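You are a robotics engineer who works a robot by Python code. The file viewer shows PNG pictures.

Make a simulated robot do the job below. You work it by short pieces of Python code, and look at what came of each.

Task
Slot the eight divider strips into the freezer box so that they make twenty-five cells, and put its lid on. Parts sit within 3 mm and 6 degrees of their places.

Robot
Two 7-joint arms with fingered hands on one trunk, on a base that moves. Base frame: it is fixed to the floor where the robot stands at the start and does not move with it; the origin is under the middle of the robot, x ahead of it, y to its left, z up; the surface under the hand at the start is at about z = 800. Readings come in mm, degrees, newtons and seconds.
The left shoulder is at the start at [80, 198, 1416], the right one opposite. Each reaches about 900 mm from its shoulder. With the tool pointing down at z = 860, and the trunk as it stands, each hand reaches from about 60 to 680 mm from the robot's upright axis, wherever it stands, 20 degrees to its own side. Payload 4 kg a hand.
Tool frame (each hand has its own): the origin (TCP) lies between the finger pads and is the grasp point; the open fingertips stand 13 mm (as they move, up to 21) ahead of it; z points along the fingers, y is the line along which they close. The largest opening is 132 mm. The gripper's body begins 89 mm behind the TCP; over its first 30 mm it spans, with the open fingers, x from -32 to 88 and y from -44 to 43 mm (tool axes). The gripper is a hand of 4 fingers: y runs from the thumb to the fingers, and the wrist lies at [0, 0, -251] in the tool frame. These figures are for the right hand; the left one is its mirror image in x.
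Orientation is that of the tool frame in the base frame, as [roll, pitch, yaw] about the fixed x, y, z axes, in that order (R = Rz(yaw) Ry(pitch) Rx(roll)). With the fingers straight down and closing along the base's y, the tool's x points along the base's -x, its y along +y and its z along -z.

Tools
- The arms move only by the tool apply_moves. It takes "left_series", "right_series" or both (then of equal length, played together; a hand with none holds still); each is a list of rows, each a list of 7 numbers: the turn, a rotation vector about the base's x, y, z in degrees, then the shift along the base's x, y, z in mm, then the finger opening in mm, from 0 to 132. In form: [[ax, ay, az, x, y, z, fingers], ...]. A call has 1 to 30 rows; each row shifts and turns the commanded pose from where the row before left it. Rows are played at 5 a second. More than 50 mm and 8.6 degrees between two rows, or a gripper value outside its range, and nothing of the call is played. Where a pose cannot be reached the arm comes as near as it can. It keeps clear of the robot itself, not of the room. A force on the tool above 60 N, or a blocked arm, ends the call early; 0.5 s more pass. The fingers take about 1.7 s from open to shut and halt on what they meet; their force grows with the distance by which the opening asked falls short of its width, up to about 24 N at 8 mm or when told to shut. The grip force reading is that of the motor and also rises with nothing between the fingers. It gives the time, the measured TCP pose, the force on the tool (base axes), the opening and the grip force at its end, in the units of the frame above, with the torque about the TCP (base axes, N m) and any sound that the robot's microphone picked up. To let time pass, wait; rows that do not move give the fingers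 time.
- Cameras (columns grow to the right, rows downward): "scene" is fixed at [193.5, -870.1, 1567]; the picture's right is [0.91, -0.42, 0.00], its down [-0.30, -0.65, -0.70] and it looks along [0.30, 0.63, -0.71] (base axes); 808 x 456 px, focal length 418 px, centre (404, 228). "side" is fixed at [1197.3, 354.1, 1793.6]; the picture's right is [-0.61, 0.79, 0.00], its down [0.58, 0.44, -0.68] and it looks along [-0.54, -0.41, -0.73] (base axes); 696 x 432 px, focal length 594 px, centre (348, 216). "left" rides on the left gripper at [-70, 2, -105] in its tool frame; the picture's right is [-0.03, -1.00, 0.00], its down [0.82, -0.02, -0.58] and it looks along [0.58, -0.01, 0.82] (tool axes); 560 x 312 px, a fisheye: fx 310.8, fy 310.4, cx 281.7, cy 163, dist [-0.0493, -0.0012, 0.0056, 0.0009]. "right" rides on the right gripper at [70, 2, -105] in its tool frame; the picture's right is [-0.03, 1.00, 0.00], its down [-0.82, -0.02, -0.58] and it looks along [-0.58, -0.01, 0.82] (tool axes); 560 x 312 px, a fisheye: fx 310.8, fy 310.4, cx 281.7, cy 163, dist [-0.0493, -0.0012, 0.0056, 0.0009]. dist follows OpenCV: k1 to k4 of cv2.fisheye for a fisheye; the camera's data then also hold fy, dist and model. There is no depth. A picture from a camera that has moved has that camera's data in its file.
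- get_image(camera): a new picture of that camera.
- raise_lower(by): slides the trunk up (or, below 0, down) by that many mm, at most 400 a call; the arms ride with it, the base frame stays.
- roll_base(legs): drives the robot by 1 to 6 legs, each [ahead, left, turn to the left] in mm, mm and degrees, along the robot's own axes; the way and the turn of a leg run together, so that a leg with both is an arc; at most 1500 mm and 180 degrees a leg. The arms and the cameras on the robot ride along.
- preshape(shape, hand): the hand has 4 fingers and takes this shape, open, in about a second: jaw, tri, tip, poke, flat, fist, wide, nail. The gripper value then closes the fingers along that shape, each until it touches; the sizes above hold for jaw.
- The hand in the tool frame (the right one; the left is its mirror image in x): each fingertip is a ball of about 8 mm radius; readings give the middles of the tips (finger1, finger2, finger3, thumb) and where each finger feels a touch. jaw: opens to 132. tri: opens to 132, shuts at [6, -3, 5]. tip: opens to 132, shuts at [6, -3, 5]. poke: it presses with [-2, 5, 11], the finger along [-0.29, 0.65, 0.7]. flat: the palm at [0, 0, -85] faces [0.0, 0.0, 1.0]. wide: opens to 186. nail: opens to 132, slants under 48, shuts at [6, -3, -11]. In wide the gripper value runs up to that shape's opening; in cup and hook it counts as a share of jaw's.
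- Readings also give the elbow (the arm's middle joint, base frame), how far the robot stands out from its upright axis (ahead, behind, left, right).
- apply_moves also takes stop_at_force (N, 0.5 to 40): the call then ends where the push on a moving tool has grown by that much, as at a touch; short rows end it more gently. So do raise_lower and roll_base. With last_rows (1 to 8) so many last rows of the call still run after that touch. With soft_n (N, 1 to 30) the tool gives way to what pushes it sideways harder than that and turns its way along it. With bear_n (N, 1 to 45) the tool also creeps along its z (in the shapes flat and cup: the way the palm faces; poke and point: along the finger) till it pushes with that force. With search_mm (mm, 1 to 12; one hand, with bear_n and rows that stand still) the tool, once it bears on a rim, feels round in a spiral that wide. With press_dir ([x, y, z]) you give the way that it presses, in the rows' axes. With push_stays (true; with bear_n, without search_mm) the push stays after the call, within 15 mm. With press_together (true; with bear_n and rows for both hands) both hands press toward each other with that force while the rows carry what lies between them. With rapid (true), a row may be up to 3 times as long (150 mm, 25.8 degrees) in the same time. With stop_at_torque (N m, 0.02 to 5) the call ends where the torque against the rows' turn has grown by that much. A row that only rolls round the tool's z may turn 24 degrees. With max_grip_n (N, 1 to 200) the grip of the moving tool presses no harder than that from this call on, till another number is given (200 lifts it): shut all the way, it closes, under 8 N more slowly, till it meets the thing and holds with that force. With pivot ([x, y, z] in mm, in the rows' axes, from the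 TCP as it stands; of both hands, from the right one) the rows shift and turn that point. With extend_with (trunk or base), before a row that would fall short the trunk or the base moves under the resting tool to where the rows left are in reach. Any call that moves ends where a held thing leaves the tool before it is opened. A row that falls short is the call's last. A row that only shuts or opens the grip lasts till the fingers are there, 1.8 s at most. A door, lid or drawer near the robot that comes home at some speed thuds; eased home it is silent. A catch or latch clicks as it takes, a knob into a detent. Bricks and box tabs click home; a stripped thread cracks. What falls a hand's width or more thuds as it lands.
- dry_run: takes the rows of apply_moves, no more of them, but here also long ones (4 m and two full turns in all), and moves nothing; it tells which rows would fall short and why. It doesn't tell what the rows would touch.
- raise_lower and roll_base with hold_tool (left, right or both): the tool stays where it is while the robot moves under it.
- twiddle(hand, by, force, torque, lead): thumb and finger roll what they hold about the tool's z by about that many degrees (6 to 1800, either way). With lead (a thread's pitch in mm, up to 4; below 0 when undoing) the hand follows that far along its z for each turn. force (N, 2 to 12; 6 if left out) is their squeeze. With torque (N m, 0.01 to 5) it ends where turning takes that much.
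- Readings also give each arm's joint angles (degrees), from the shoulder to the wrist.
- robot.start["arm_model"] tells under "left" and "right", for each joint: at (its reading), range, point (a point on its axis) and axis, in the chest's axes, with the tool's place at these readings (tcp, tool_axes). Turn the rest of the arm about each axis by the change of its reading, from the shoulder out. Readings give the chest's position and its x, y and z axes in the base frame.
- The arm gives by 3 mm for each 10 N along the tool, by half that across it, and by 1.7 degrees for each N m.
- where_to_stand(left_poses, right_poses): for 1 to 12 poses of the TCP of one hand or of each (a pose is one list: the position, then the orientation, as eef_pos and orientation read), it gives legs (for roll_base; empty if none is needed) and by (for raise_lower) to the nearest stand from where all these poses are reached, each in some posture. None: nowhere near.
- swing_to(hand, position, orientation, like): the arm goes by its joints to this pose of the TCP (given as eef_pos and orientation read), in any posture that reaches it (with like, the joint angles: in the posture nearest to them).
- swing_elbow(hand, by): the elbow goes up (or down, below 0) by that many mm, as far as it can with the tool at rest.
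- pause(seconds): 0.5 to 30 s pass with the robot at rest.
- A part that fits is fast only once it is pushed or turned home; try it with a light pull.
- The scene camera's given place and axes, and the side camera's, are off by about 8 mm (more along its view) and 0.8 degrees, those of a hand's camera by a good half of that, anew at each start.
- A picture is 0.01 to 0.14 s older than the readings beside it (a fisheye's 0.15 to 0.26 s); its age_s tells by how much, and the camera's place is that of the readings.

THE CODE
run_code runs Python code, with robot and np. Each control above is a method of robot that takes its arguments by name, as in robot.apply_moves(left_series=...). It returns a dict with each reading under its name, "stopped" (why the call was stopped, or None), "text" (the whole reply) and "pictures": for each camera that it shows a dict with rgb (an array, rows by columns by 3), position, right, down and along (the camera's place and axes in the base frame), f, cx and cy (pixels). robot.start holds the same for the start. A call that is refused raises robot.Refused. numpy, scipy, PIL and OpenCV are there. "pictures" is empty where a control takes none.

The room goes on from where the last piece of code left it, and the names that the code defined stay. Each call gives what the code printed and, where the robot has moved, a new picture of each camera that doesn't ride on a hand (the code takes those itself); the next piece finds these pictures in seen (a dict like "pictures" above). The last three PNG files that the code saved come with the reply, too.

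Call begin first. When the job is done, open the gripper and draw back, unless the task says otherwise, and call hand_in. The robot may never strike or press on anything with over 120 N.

Request:
begin()

```text
The code runs in /workdir/runs/start0.
time: 0.0
left_eef_pos: [635.1, 16.9, 1065.6]
left_orientation: [-180.0, 0.0, 179.9]
left_wrist_force: [-0.1, 0.1, -0.2]
left_ft_torque: [0.0, 0.01, 0.0]
left_opening: 131.9
left_finger_force: 0.0
left_shape: jaw
left_fingertips: [[-17.9, 73.6, 4.7], [17.5, 74.0, 5.6], [18.0, -74.0, 5.3], [-17.9, -73.7, 5.1]]
left_joint angles: [-18.1, 49.1, 5.7, 57.1, 121.4, 146.1, -130.6]
left_elbow: [352.3, 105.8, 1238.0]
right_eef_pos: [347.4, -301.6, 1012.6]
right_orientation: [180.0, -0.1, -179.9]
right_wrist_force: [0.5, -0.3, -0.3]
right_ft_torque: [-0.03, -0.02, 0.01]
right_opening: 132.2
right_finger_force: 0.1
right_shape: jaw
right_fingertips: [[18.8, 73.4, 4.6], [-17.8, 74.3, 5.3], [-17.3, -73.4, 5.1], [17.6, -73.6, 4.6]]
right_joint angles: [21.2, -43.0, 70.5, 89.2, 110.9, 158.5, -0.4]
right_elbow: [75.7, -195.9, 1162.4]
trunk travel left (down, up): [-825.0, 15.0]
robot x, y, heading: [0.6, -2.5, 0.2]
stands out: [730.0, 275.0, 282.0, 384.0]
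chest position: [3.0, -1.3, 1415.9]
chest axes: [[1.0, 0.0, -0.0023], [0.0, 1.0, 0.0008], [0.0023, -0.0008, 1.0]]
at 0 s; pictures: scene, side
```

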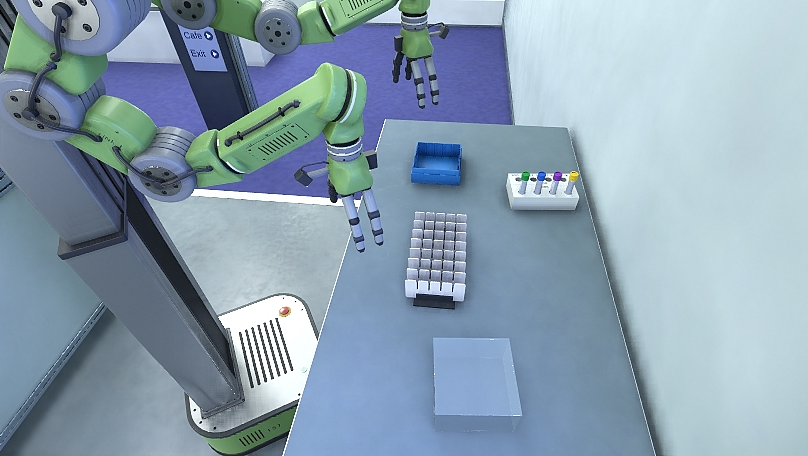

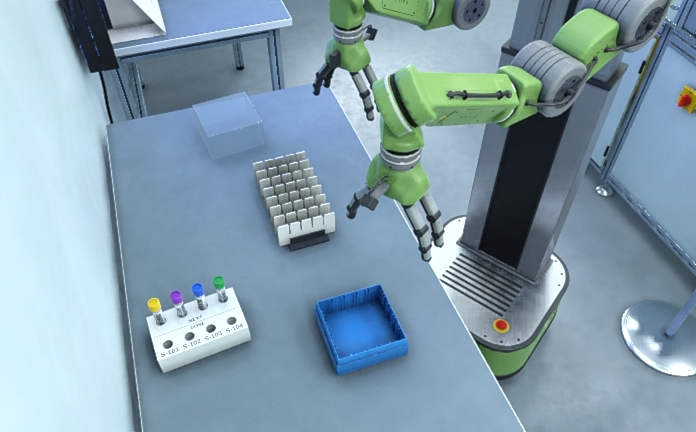

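```python
from PIL import Image
import cv2, json
print(robot.start.keys())
print({k:v for k,v in robot.start.items() if k not in('pictures','text')})
def save(img,name,scale=1,crop=None):
    a=img
    if crop is not None:
        x0,y0,x1,y1=crop; a=a[y0:y1,x0:x1]
    if scale!=1:
        a=cv2.resize(a,None,fx=scale,fy=scale,interpolation=cv2.INTER_CUBIC)
    Image.fromarray(a).save(name)
S=robot.start['pictures']
print({k:{kk:vv for kk,vv in v.items() if kk!='rgb'} for k,v in S.items()})
l=robot.get_image(camera='left'); r=robot.get_image(camera='right')
print(l.keys()); print(l['text'])
print({k:{kk:vv for kk,vv in v.items() if kk!='rgb'} for k,v in l['pictures'].items()})
save(np.vstack([l['pictures']['left']['rgb'],r['pictures']['right']['rgb']]),'hands.png',2)
save(S['scene']['rgb'],'sc.png',4,(380,130,600,450))
save(S['side']['rgb'],'sd.png',4,(170,80,440,390))
```

```text
dict_keys(['stopped', 'text', 'time', 'left_eef_pos', 'left_orientation', 'left_wrist_force', 'left_ft_torque', 'left_opening', 'left_finger_force', 'left_shape', 'left_fingertips', 'left_joint angles', 'left_elbow', 'right_eef_pos', 'right_orientation', 'right_wrist_force', 'right_ft_torque', 'right_opening', 'right_finger_force', 'right_shape', 'right_fingertips', 'right_joint angles', 'right_elbow', 'trunk travel left (down, up)', 'robot x, y, heading', 'stands out', 'chest position', 'chest axes', 'pictures', 'arm_model'])
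{'stopped': None, 'time': 0.0, 'left_eef_pos': [635.1, 16.9, 1065.6], 'left_orientation': [-180.0, 0.0, 179.9], 'left_wrist_force': [-0.1, 0.1, -0.2], 'left_ft_torque': [0.0, 0.01, 0.0], 'left_opening': 131.9, 'left_finger_force': 0.0, 'left_shape': 'jaw', 'left_fingertips': [[-17.9, 73.6, 4.7], [17.5, 74.0, 5.6], [18.0, -74.0, 5.3], [-17.9, -73.7, 5.1]], 'left_joint angles': [-18.1, 49.1, 5.7, 57.1, 121.4, 146.1, -130.6], 'left_elbow': [352.3, 105.8, 1238.0], 'right_eef_pos': [347.4, -301.6, 1012.6], 'right_orientation': [180.0, -0.1, -179.9], 'right_wrist_force': [0.5, -0.3, -0.3], 'right_ft_torque': [-0.03, -0.02, 0.01], 'right_opening': 132.2, 'right_finger_force': 0.1, 'right_shape': 'jaw', 'right_fingertips': [[18.8, 73.4, 4.6], [-17.8, 74.3, 5.3], [-17.3, -73.4, 5.1], [17.6, -73.6, 4.6]], 'right_joint angles': [21.2, -43.0, 70.5, 89.2, 110.9, 158.5, -0.4], 'right_elbow': [75.7, -195.9, 1162.4], 'trunk travel left (down, up)': [-825.0, 15.0], 'robot x, y, heading': [0.6, -2.5, 0.2], 'stands out': [730.0, 275.0, 282.0, 384.0], 'chest position': [3.0, -1.3, 1415.9], 'chest axes': [[1.0, 0.0, -0.0023], [0.0, 1.0, 0.0008], [0.0023, -0.0008, 1.0]], 'arm_model': {'left': {'at': [-18.07, 49.1, 5.69, 57.12, 121.36, 146.07, -130.56], 'range': [[-107.0, 107.0], [-66.0, 124.0], [-26.0, 95.0], [2.0, 147.0], [-164.0, 164.0], [-164.0, 164.0], [-172.0, 172.0]], 'point': [[76.5, 198.7, 100.2], [76.8, 198.6, 0.2], [197.7, 159.1, -109.5], [348.0, 110.1, -176.5], [446.9, 77.8, -173.2], [629.7, 18.2, -95.3], [630.0, 18.1, -165.3]], 'axis': [[-0.0023, 0.0008, 1.0], [-0.3102, -0.9507, 0.0], [-0.3102, -0.9507, 0.0], [-0.3102, -0.9507, 0.0], [-0.8811, 0.2875, -0.3755], [-0.5649, 0.6583, 0.4976], [-0.0037, 0.0008, 1.0]], 'slides': [False, False, False, False, False, False, False], 'tcp': [630.7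, 18.0, -346.7], 'tool_axes': [[-1.0, 0.0, -0.0036], [0.0, 1.0, -0.0008], [0.0037, -0.0008, -1.0]]}, 'right': {'at': [21.23, -43.01, 70.46, 89.23, 110.87, 158.46, -0.38], 'range': [[-107.0, 107.0], [-66.0, 124.0], [-26.0, 95.0], [2.0, 147.0], [-164.0, 164.0], [-164.0, 164.0], [-172.0, 172.0]], 'point': [[76.5, -196.4, 100.5], [76.8, -196.5, 0.5], [-29.7, -155.1, -122.6], [72.5, -194.8, -254.8], [168.9, -232.2, -242.9], [341.5, -299.3, -149.3], [341.8, -299.4, -219.3]], 'axis': [[0.0023, -0.0008, -1.0], [-0.3622, -0.9321, -0.0001], [-0.3622, -0.9321, -0.0001], [-0.3622, -0.9321, -0.0001], [0.8318, -0.3233, 0.4512], [0.8681, -0.0062, -0.4964], [0.0044, -0.0007, -1.0]], 'slides': [False, False, False, False, False, False, False], 'tcp': [342.6, -299.5, -400.6], 'tool_axes': [[-1.0, 0.0001, -0.0044], [0.0001, 1.0, -0.0007], [0.0044, -0.0007, -1.0]]}}}
{'scene': {'position': array([ 193.5, -870.1, 1567. ]), 'right': array([ 0.906 , -0.4234,  0.    ]), 'down': array([-0.3023, -0.6468, -0.7002]), 'along': array([ 0.2964,  0.6343, -0.714 ]), 'f': 418.5, 'cx': 404.0, 'cy': 228.0, 'age_s': 0.08}, 'right': {'position': array([ 277.8, -299.5, 1118. ]), 'right': array([2.740e-02, 9.997e-01, 1.000e-04]), 'down': array([ 0.8163, -0.0225,  0.5773]), 'along': array([ 0.5771, -0.0157, -0.8165]), 'f': 310.8, 'cx': 281.7, 'cy': 163.0, 'fy': 310.4, 'dist': array([-0.0493, -0.0012,  0.0056,  0.0009]), 'model': 'fisheye', 'age_s': 0.234}, 'left': {'position': array([ 706.7,   17.5, 1172.1]), 'right': array([ 2.630e-02, -9.997e-01, -8.000e-04]), 'down': array([-0.8143, -0.0218,  0.58  ]), 'along': array([-0.5799, -0.0146, -0.8146]), 'f': 310.8, 'cx': 281.7, 'cy': 163.0, 'fy': 310.4, 'dist': array([-0.0493, -0.0012,  0.0056,  0.0009]), 'model': 'fisheye', 'age_s': 0.187}, 'side': {'position': array([1197.3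,  354.1, 1793.6]), 'right': array([-0.6075,  0.7943,  0.    ]), 'down': array([ 0.5808,  0.4442, -0.6822]), 'along': array([-0.5419, -0.4144, -0.7312]), 'f': 593.5, 'cx': 348.0, 'cy': 216.0, 'age_s': 0.08}}
dict_keys(['stopped', 'text', 'taken', 'pictures'])
taken
{'left': {'position': array([ 706.7,   17.5, 1172.1]), 'right': array([ 2.630e-02, -9.997e-01, -8.000e-04]), 'down': array([-0.8143, -0.0218,  0.58  ]), 'along': array([-0.5799, -0.0146, -0.8146]), 'f': 310.8, 'cx': 281.7, 'cy': 163.0, 'fy': 310.4, 'dist': array([-0.0493, -0.0012,  0.0056,  0.0009]), 'model': 'fisheye', 'age_s': 0.187}}
at 0 s; pictures: hands.png, sc.png, sd.png
```

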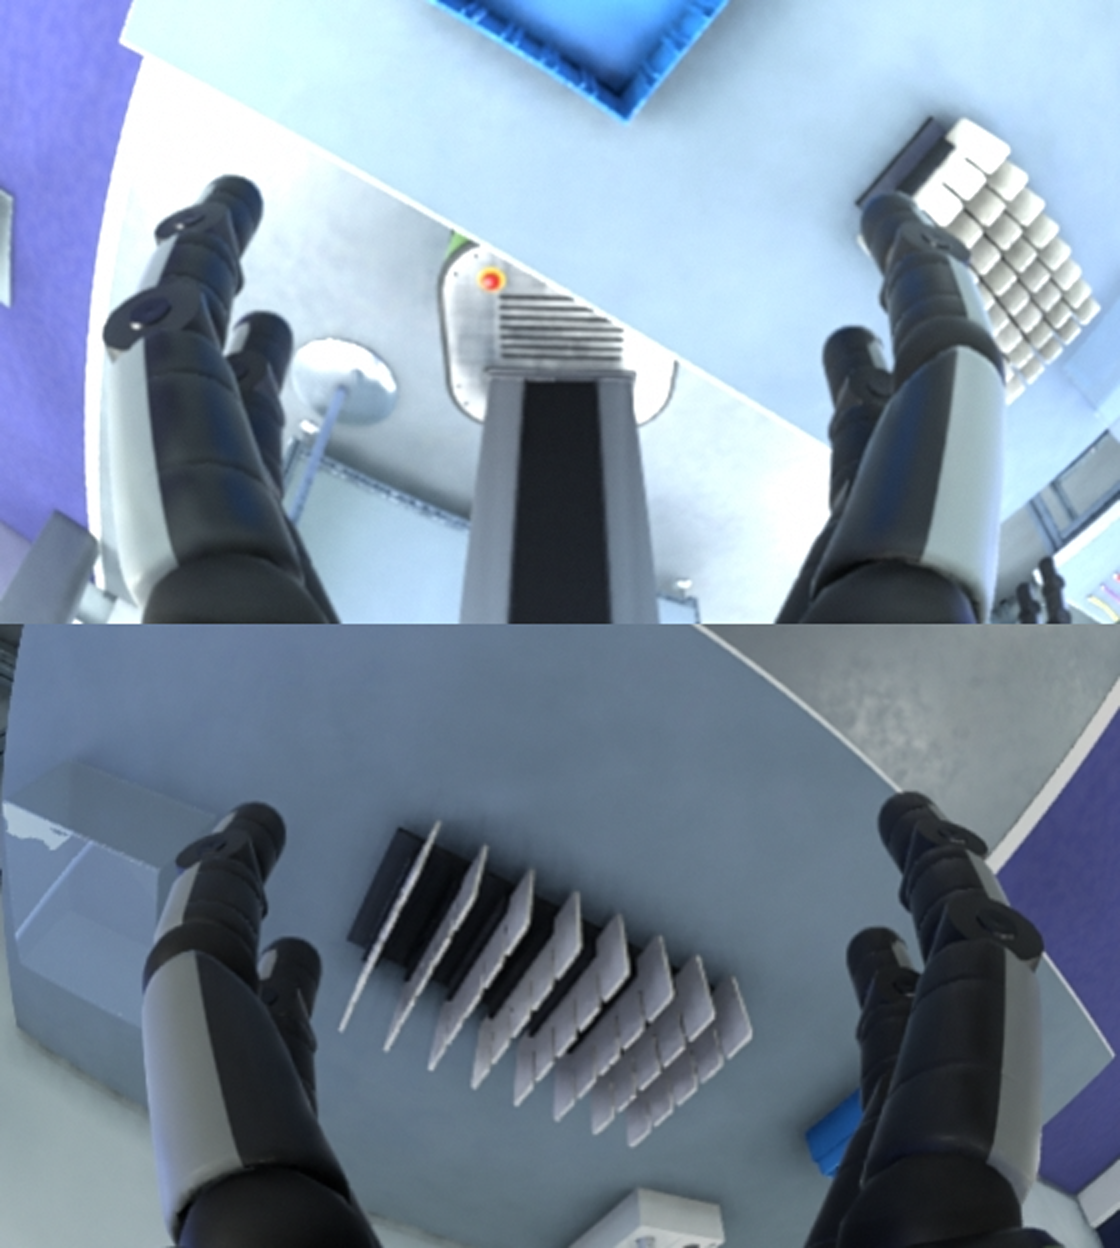

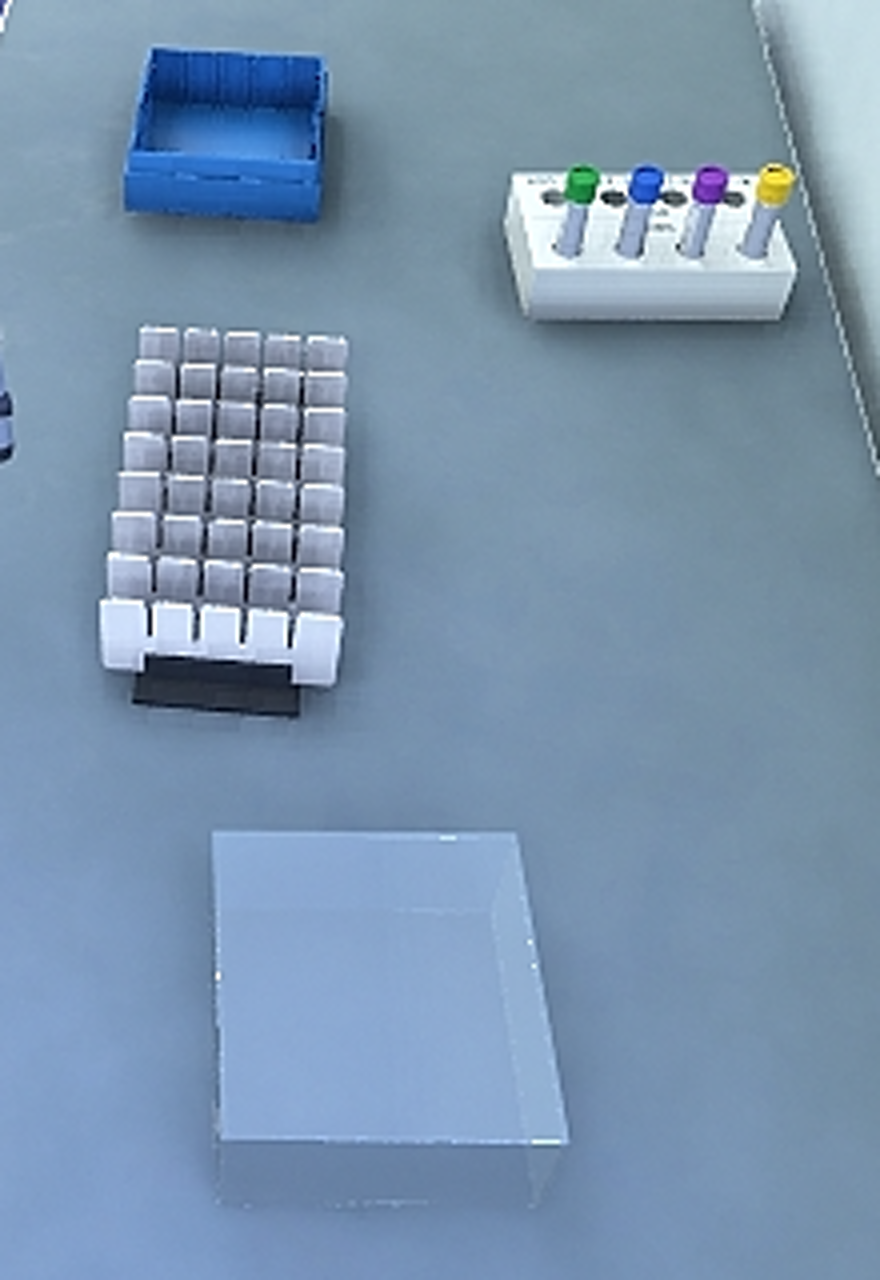

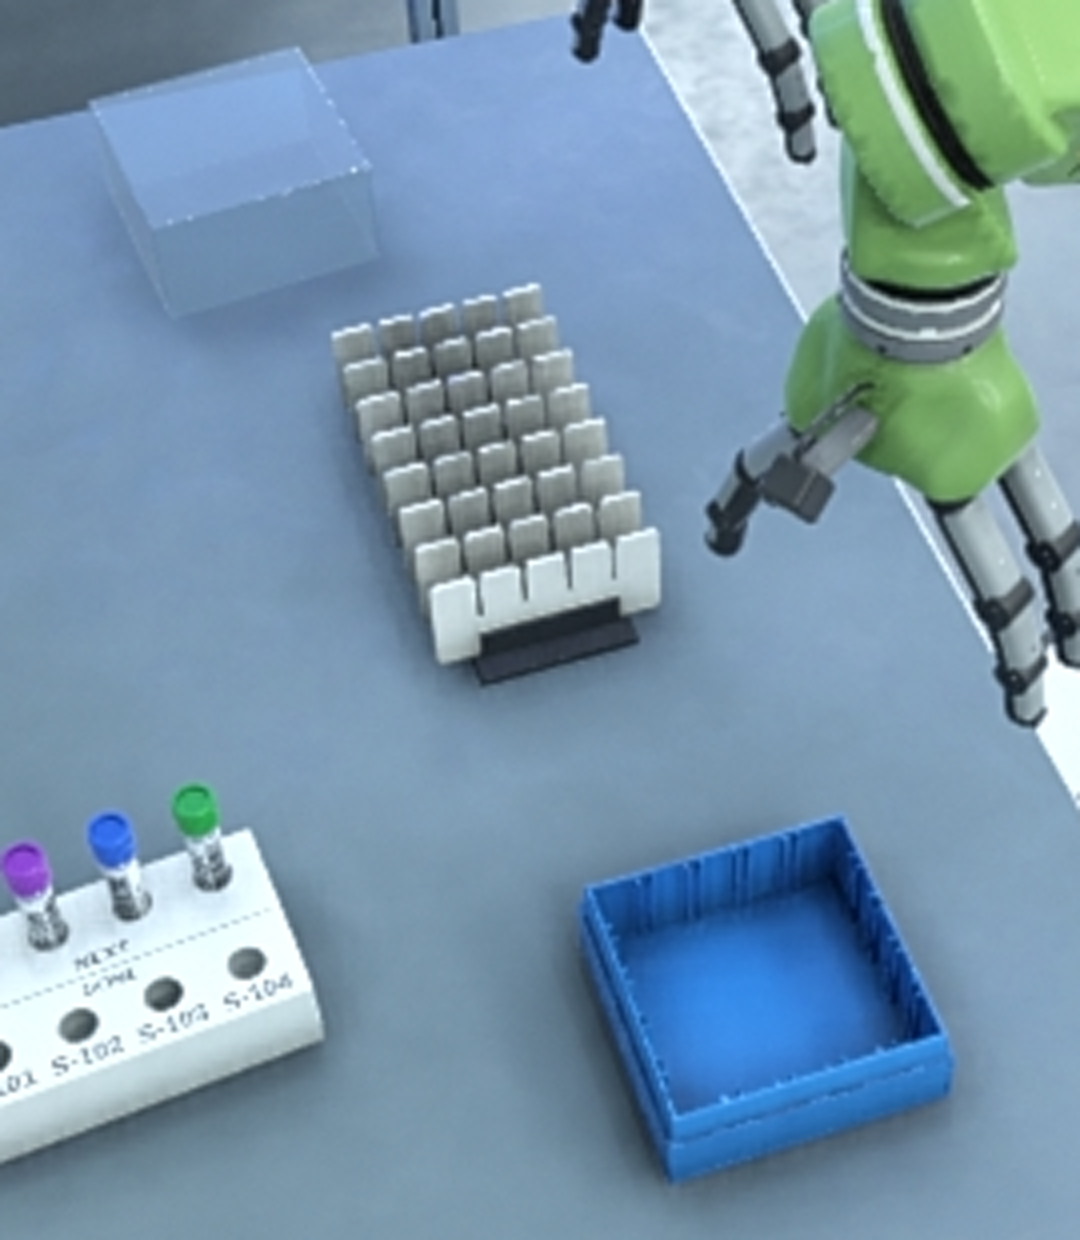

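```python
from scipy.spatial.transform import Rotation as Rot
from scipy.optimize import least_squares
def camR(c): return np.array([c['right'],c['down'],c['along']],float)
def ray(c,u,v):
    if c.get('model')=='fisheye':
        K=np.array([[c['f'],0,c['cx']],[0,c['fy'],c['cy']],[0,0,1.]])
        p=cv2.fisheye.undistortPoints(np.array([[[u,v]]],float),K,np.array(c['dist'],float))[0,0]
        d=np.array([p[0],p[1],1.])
    else:
        d=np.array([(u-c['cx'])/c['f'],(v-c['cy'])/c['f'],1.])
    d=camR(c).T@d
    return np.array(c['position'],float),d/np.linalg.norm(d)
def proj(c,P):
    P=np.atleast_2d(np.array(P,float)); q=(P-np.array(c['position']))@camR(c).T
    if c.get('model')=='fisheye':
        r=np.hypot(q[:,0],q[:,1]); th=np.arctan2(r,q[:,2]); k=c['dist']
        td=th*(1+k[0]*th**2+k[1]*th**4+k[2]*th**6+k[3]*th**8)
        s=td/np.maximum(r,1e-9)
        return np.c_[c['cx']+c['f']*q[:,0]*s,c['cy']+c['fy']*q[:,1]*s]
    return np.c_[c['cx']+c['f']*q[:,0]/q[:,2],c['cy']+c['f']*q[:,1]/q[:,2]]
def onz(c,u,v,z):
    o,d=ray(c,u,v); return o+d*(z-o[2])/d[2]
def tri(*obs):
    A=np.zeros((3,3));b=np.zeros(3);rs=[]
    for c,u,v in obs:
        o,d=ray(c,u,v);M=np.eye(3)-np.outer(d,d);A+=M;b+=M@o;rs.append((o,M))
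    p=np.linalg.solve(A,b)
    return p,[round(float(np.linalg.norm(M@(p-o))),1) for o,M in rs]
np.set_printoptions(precision=1,suppress=True,linewidth=150)
sc,sd=S['scene'],S['side']
def A(x,y): return (sc,380+x/4-.5,130+y/4-.5)
def B(x,y): return (sd,170+x/4-.5,80+y/4-.5)
print('box',tri(A(150,48),B(945,1037)),tri(A(327,56),B(675,1118)),tri(A(322,160),B(585,890)),tri(A(130,153),B(843,818)))
print('strip near',tri(A(100,601),B(538,285)),tri(A(343,617),B(333,335)))
print('strip far',tri(A(140,327),B(658,530)),tri(A(347,339),B(431,585)))
print('lid',tri(A(212,832),B(372,170)),tri(A(516,833),B(155,226)),tri(A(568,1141),B(90,103)),tri(A(220,1138),B(298,48)))
print('lid bottom', onz(*A(217,1203),800),onz(*A(535,1205),800),onz(*B(175,318),800),onz(*B(380,256),800))
print('table',[onz(sc,*p,800) for p in [(386,120),(567,128),(284,455),(655,455)]])
```

```text
box (array([679.7,  86.4, 848.4]), [3.9, 3.9]) (array([790. ,  14.8, 853.4]), [5.1, 5.1]) (array([721.4, -93.8, 854.7]), [5.4, 5.4]) (array([608.7, -22.6, 848.6]), [5.4, 5.4])
strip near (array([ 414.9, -383.5,  870.7]), [6.8, 6.8]) (array([ 522.1, -447.9,  873.5]), [7.0, 7.0])
strip far (array([ 526.5, -204. ,  868.8]), [6.2, 6.2]) (array([ 631.9, -271.4,  873.4]), [5.8, 5.8])
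lid (array([ 401.6, -530.2,  878.6]), [7.9, 7.9]) (array([ 524.1, -592.4,  884.6]), [8.0, 8.0]) (array([ 463.7, -714.7,  884.9]), [7.6, 7.6]) (array([ 339.7, -653.6,  881.8]), [8.1, 8.1])
lid bottom [ 350.  -657.6  800. ] [ 474.9 -716.9  800. ] [ 511.1 -597.3  800. ] [ 388.5 -536.1  800. ]
table [array([675.9, 308.4, 800. ]), array([1205.8,    5.3,  800. ]), array([ 104.2, -586.2,  800. ]), array([ 667.4, -849.4,  800. ])]
at 0 s; pictures: none, as the robot has not moved
```

```python
print('stand',onz(sd,660,335,0),onz(sd,622,335,0),onz(sd,660,300,0))
print('cabinet',onz(sd,604,192,0),onz(sd,696,290,100))
print('base',[onz(sd,*p,250) for p in [(500,347),(565,280),(455,218)]],[onz(sc,*p,250) for p in [(290,295),(188,400),(225,440)]])
a=onz(sd,339,85,800);b=onz(sd,524,430,800);print(a,b,np.degrees(np.arctan2(*(b-a)[[1,0]]))-90)
a=onz(sc,284,455,800);b=onz(sc,386,120,800);print(a,b,np.degrees(np.arctan2(*(b-a)[[1,0]]))-90)
save(S['side']['rgb'],'sd.png',2)
save(S['scene']['rgb'],'sc.png',2)
```

```text
stand [-341.8  544.7   -0. ] [-261.4  439.6    0. ] [-490.8  497.2    0. ]
cabinet [-911.9  125.3    0. ] [-515.9  575.5  100. ]
base [array([200.7, 156.4, 250. ]), array([-148. ,  208.2,  250. ]), array([-169.5, -213.5,  250. ])] [array([195.4, 159.9, 250. ]), array([-194.9,  -98.4,  250. ]), array([-107.5, -269. ,  250. ])]
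[  66.3 -543.4  800. ] [676.1 335.1 800. ] -34.76057640781584
[ 104.2 -586.2  800. ] [675.9 308.4 800. ] -32.58299137853557
at 0 s; pictures: sd.png, sc.png
```

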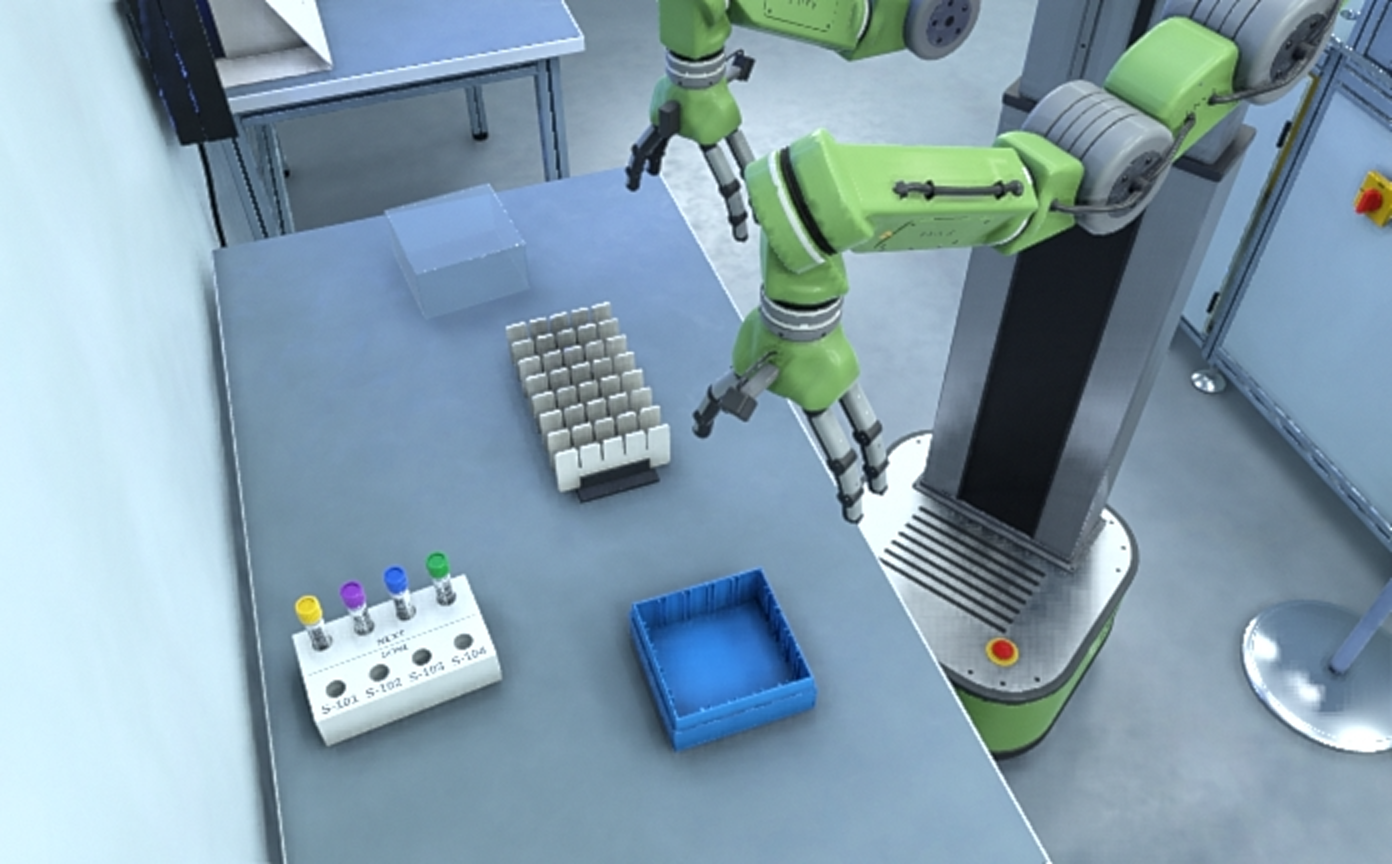

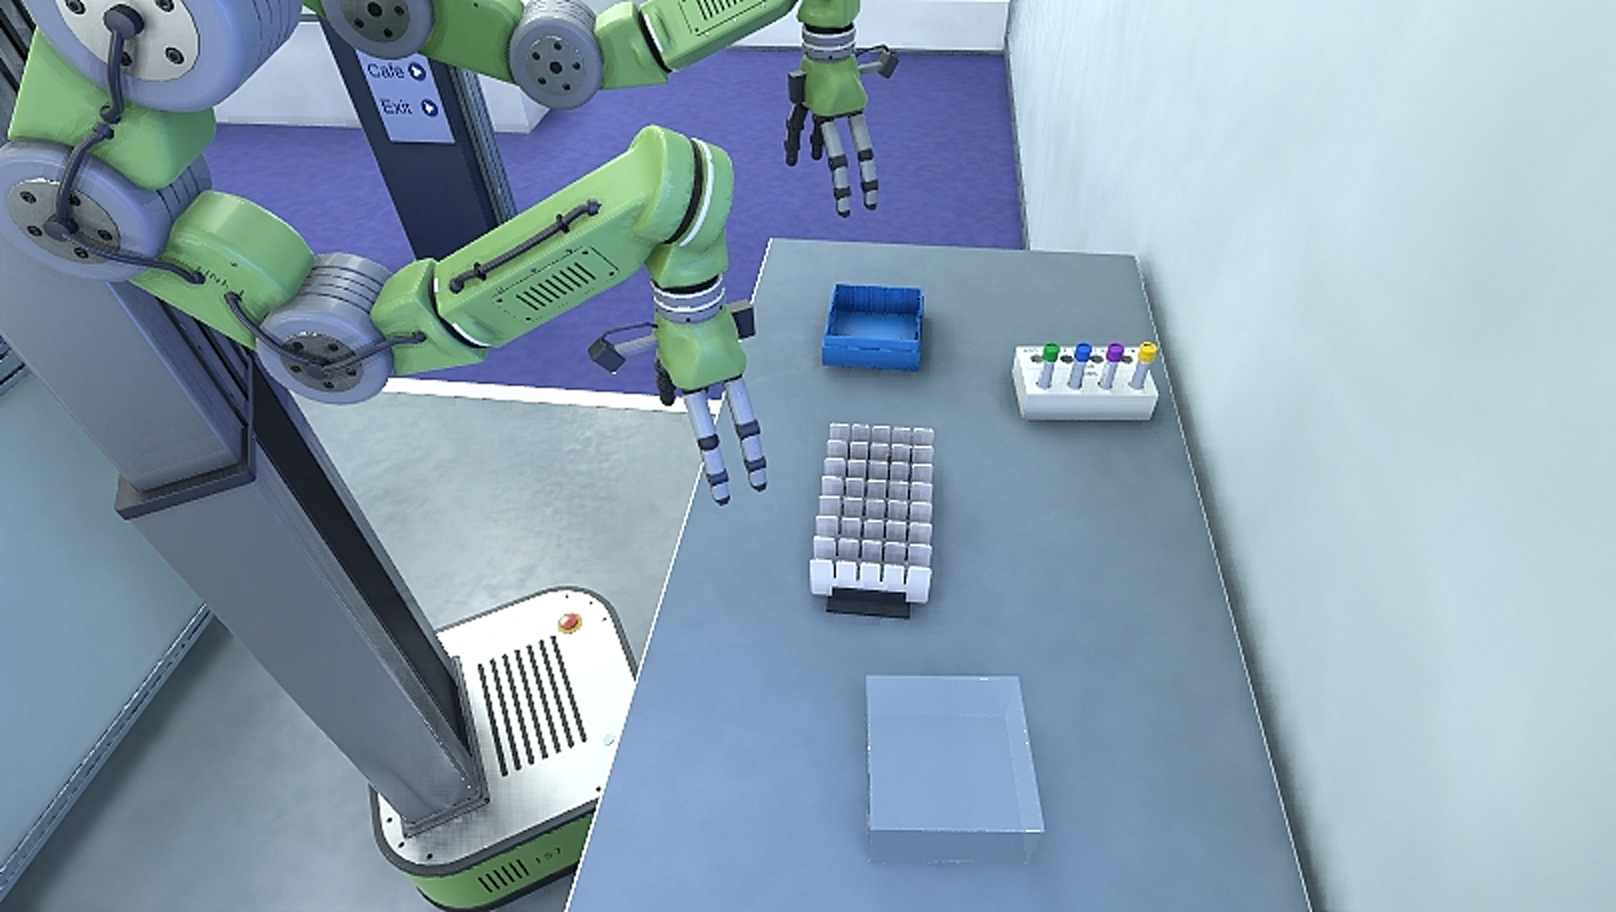

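```python
last={}
def upd(r):
    global last
    if 'right_eef_pos' in r: last=r
    return r
def brief(r,h=None):
    if r.get('stopped'): print('STOPPED:',r['stopped'])
    for s in ([h] if h else ['left','right']):
        print(s,r[s+'_eef_pos'],r[s+'_orientation'],'F',r[s+'_wrist_force'],'T',r[s+'_ft_torque'],'op',r[s+'_opening'],'gf',r[s+'_finger_force'],'q',r[s+'_joint angles'])
r=upd(robot.roll_base(legs=[[0,0,-33],[70,190,0]]))
print(r['text'])
```

```text
time: 3.8
left_eef_pos: [704.2, -210.6, 1065.5]
left_orientation: [-180.0, -0.2, 146.8]
left_wrist_force: [-0.8, 0.1, 0.1]
left_ft_torque: [-0.03, 0.01, -0.01]
left_opening: 131.9
left_finger_force: 0.0
left_shape: jaw
left_fingertips: [[-17.9, 73.6, 4.7], [17.5, 74.0, 5.6], [18.0, -74.0, 5.3], [-17.9, -73.7, 5.1]]
left_joint angles: [-18.1, 49.1, 5.7, 57.1, 121.2, 146.2, -130.6]
left_elbow: [516.8, 20.1, 1238.0]
right_eef_pos: [289.0, -319.2, 1013.7]
right_orientation: [180.0, -0.1, 146.6]
right_wrist_force: [0.0, 0.5, 0.2]
right_ft_torque: [0.0, -0.05, 0.03]
right_opening: 132.2
right_finger_force: 0.0
right_shape: jaw
right_fingertips: [[18.8, 73.4, 4.6], [-17.8, 74.3, 5.3], [-17.3, -73.4, 5.1], [17.6, -73.6, 4.6]]
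right_joint angles: [21.3, -43.0, 70.7, 88.9, 110.8, 158.6, -0.5]
right_elbow: [116.4, -83.6, 1160.2]
trunk travel left (down, up): [-825.0, 15.0]
robot x, y, heading: [163.1, 120.7, -33.1]
stands out: [731.0, 275.0, 285.0, 382.0]
chest position: [166.7, 122.2, 1415.7]
chest axes: [[0.8354, -0.5496, -0.0032], [0.5496, 0.8354, -0.001], [0.0032, -0.0009, 1.0]]
at 4 s; pictures: scene, side
```

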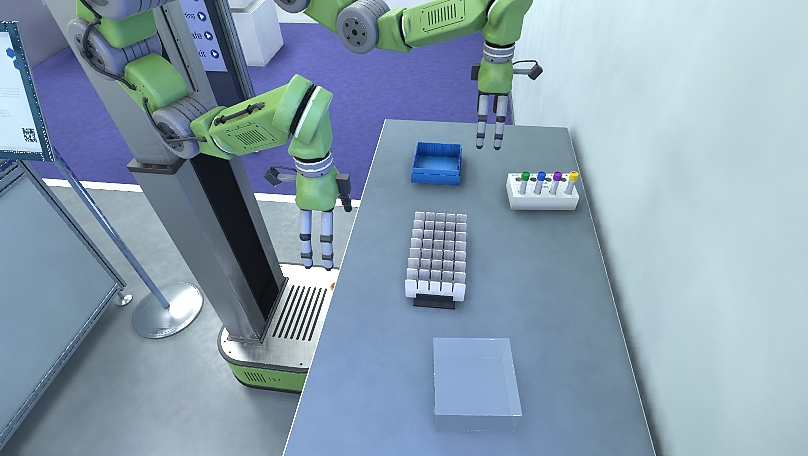

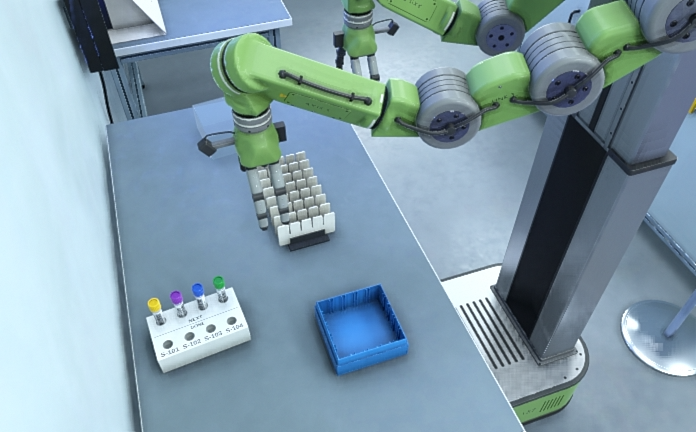

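```python
TH=-33.0
RW=Rot.from_euler('z',TH,degrees=True).as_matrix()
def W(u,v,z): return RW@np.array([u,v,z],float)
def toW(p): return np.array(p,float)@RW
def Rd(yaw): return Rot.from_euler('xyz',[180,0,yaw+TH],degrees=True).as_matrix()   # yaw in table frame
def pose(h,r=None):
    r=r or last
    return np.array(r[h+'_eef_pos'],float),Rot.from_euler('xyz',r[h+'_orientation'],degrees=True).as_matrix()
OP={'left':132,'right':132}
def mkrows(h,p,R,op=None,step=40,astep=8,n=None,frm=None):
    p0,R0=frm or pose(h)
    if R is None: R=R0
    if p is None: p=p0
    rv=Rot.from_matrix(R@R0.T).as_rotvec(degrees=True); d=np.array(p)-p0
    if n is None: n=int(max(1,np.ceil(np.linalg.norm(d)/step),np.ceil(np.linalg.norm(rv)/astep)))
    op=OP[h] if op is None else op
    return [[*map(float,rv/n),*map(float,d/n),float(op)] for _ in range(n)]
def play(h,rows,**kw):
    r=None
    for i in range(0,len(rows),30):
        r=upd(robot.apply_moves(**{h+'_series':rows[i:i+30]},**kw))
        OP[h]=rows[min(i+29,len(rows)-1)][6]
        if r.get('stopped'): print('STOPPED',r['stopped']); break
    return r
def go(h,p=None,R=None,op=None,step=40,astep=8,**kw):
    return play(h,mkrows(h,p,R,op,step,astep),**kw)
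def st(h):
    p,R=pose(h)
    e=Rot.from_matrix(RW.T@R).as_euler('xyz',degrees=True)
    print(h,'W',toW(p),e,'F',toW(last[h+'_wrist_force']),'T',last[h+'_ft_torque'],'op',last[h+'_opening'],'gf',last[h+'_finger_force'],'q',last[h+'_joint angles'])
def pic(h):
    c=robot.get_image(camera=h)['pictures'][h]
    if h in('left','right'):
        c['tp'],c['tR']=pose(h); c['hand']=h
    return c
rows=mkrows('left',W(560,374,1000),Rd(90),60)
p1=(W(560,374,1000),Rd(90))
print(robot.dry_run(left_series=[[0,0,-90*0,0,0,0,132]])['text'])
print(np.sum(rows,0))
rows=[[0,0,7.5,*((W(560,374,1000)-pose('left')[0])/24),132] for _ in range(24)]
print(robot.dry_run(left_series=rows)['text'])
r=play('left',rows); st('left')
r=go('right',W(600,0,1000),Rd(180)); st('right')
L=pic('left');Rr=pic('right')
save(np.vstack([L['rgb'],Rr['rgb']]),'hands.png',2)
```

```text
every row is in reach
left fingertips at the last pose, as now bent (base frame): [[758.0, -159.0, 1062.0], [728.0, -139.0, 1062.0], [646.0, -263.0, 1062.0], [677.0, -282.0, 1062.0]]
[ -0.2  -0.  -89.8 -30.8 219.3 -65.5 720. ]
every row is in reach
left fingertips at the last pose, as now bent (base frame): [[615.0, -44.0, 997.0], [645.0, -64.0, 997.0], [727.0, 60.0, 997.0], [697.0, 79.0, 997.0]]
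left W [ 558.3  371.5 1002.7] [179.9  -0.3  -0.6] F [-0.4 -0.5 -0.1] T [0.02, 0.01, 0.0] op 131.9 gf 0.0 q [-1.9, -8.0, 47.9, 74.6, 117.2, 151.3, 28.8]
right W [600.1  -1.  999.4] [-179.9   -0.2 -179.9] F [-0.4 -0.3 -0.3] T [0.02, 0.04, 0.0] op 132.2 gf 0.1 q [-1.1, 0.2, 48.7, 61.0, 124.4, 142.1, 35.0]
at 12 s; pictures: scene, side, hands.png
```

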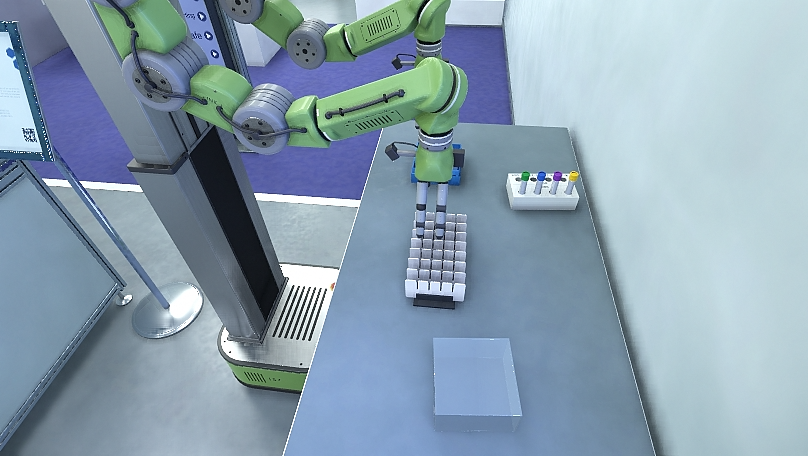

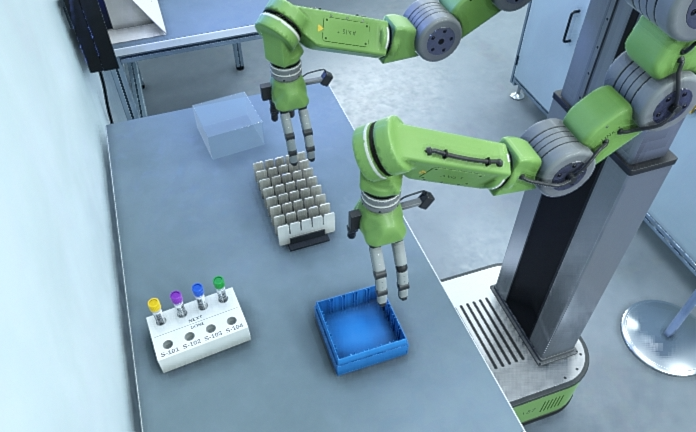

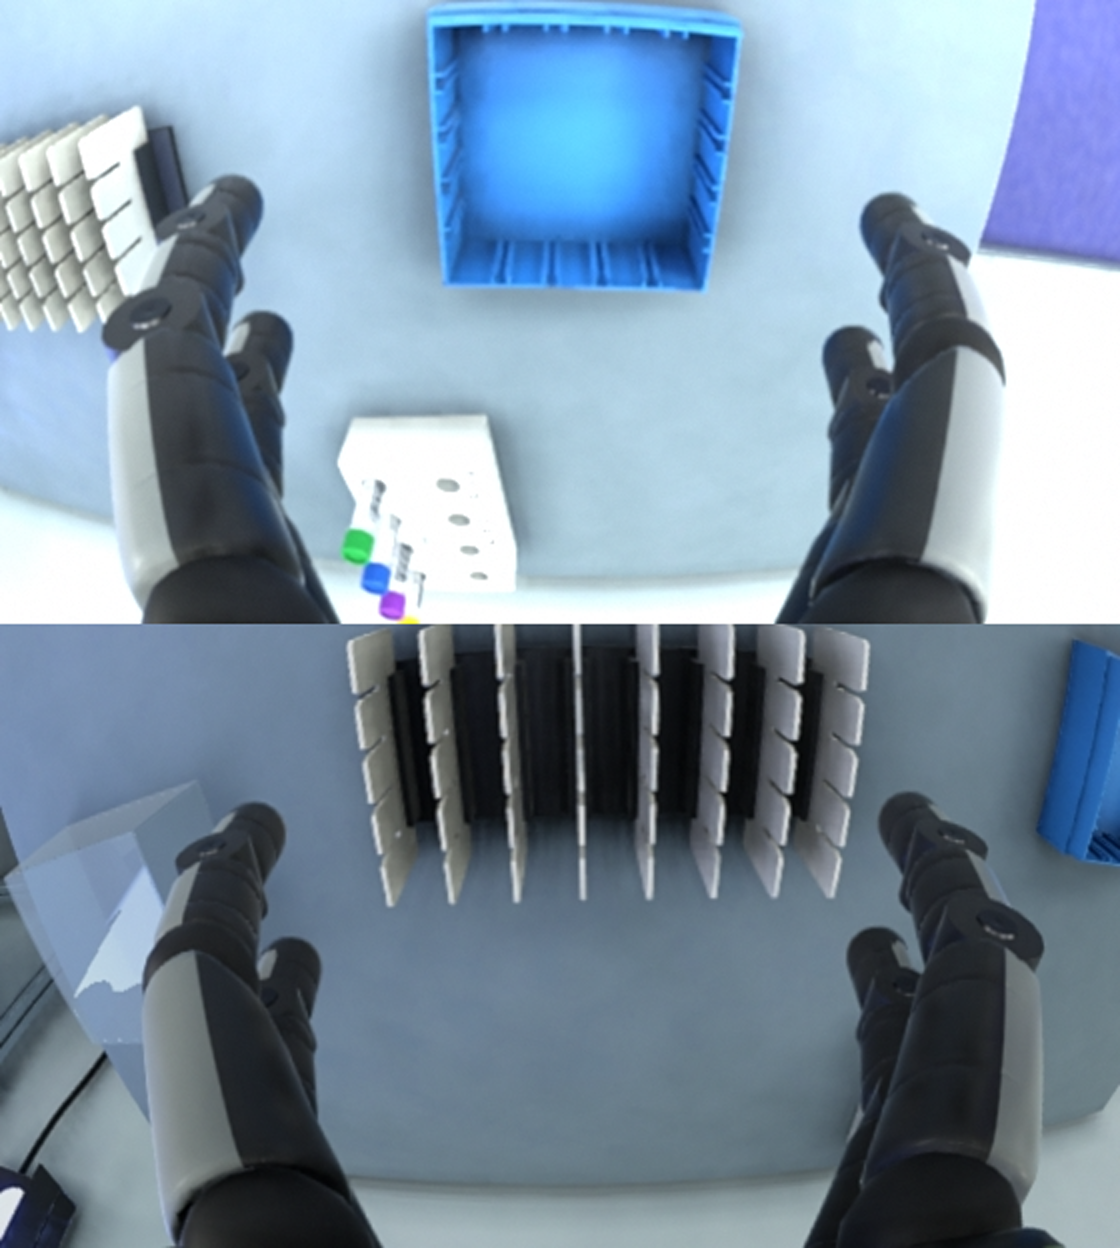

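```python
def mount(c):
    return (np.array(c['position'])-c['tp'])@c['tR'], camR(c)@c['tR']
for c in (L,Rr):
    m=mount(c); print(np.round(m[0],2).tolist(),np.round(m[1],4).tolist())
VL=[L];VR=[Rr]
go('left',W(575,374,905),Rot.from_rotvec(W(0,20,0),degrees=True).as_matrix()@Rd(0)); st('left')
go('right',W(590,0,930),Rot.from_rotvec(W(0,10,0),degrees=True).as_matrix()@Rd(180)); st('right')
robot.pause(seconds=0.5)
L=pic('left');Rr=pic('right');VL.append(L);VR.append(Rr)
for c in (L,Rr):
    m=mount(c); print(np.round(m[0],2).tolist(),np.round(m[1],4).tolist())
save(L['rgb'],'l.png',3);save(Rr['rgb'],'r.png',3)
```

```text
[-69.79, 1.65, -104.26] [[-0.0252, -0.9997, 0.0008], [0.8162, -0.0211, -0.5775], [0.5774, -0.014, 0.8164]]
[68.95, 2.37, -104.86] [[-0.0241, 0.9997, 0.0009], [-0.8163, -0.0191, -0.5773], [-0.5772, -0.0146, 0.8165]]
left W [575.8 375.  903.4] [-179.8   20.6    0.2] F [0.  0.4 0.2] T [-0.04, -0.04, 0.04] op 131.9 gf 0.1 q [-1.2, 21.3, 23.0, 45.8, 124.3, 143.1, 35.6]
right W [592.3  -0.  930.3] [-179.9  -10.  -179.9] F [ 0.5 -0.5  0.3] T [0.03, -0.01, 0.01] op 132.2 gf 0.0 q [-1.1, 10.3, 36.3, 52.4, 125.9, 140.1, 36.6]
[-69.39, -0.55, -104.62] [[-0.0257, -0.9996, 0.0008], [0.8159, -0.0215, -0.5778], [0.5777, -0.0142, 0.8162]]
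[70.44, 2.19, -104.66] [[-0.0259, 0.9997, 0.0007], [-0.8163, -0.0208, -0.5773], [-0.5771, -0.0156, 0.8165]]
at 14 s; pictures: scene, side, l.png, r.png
```

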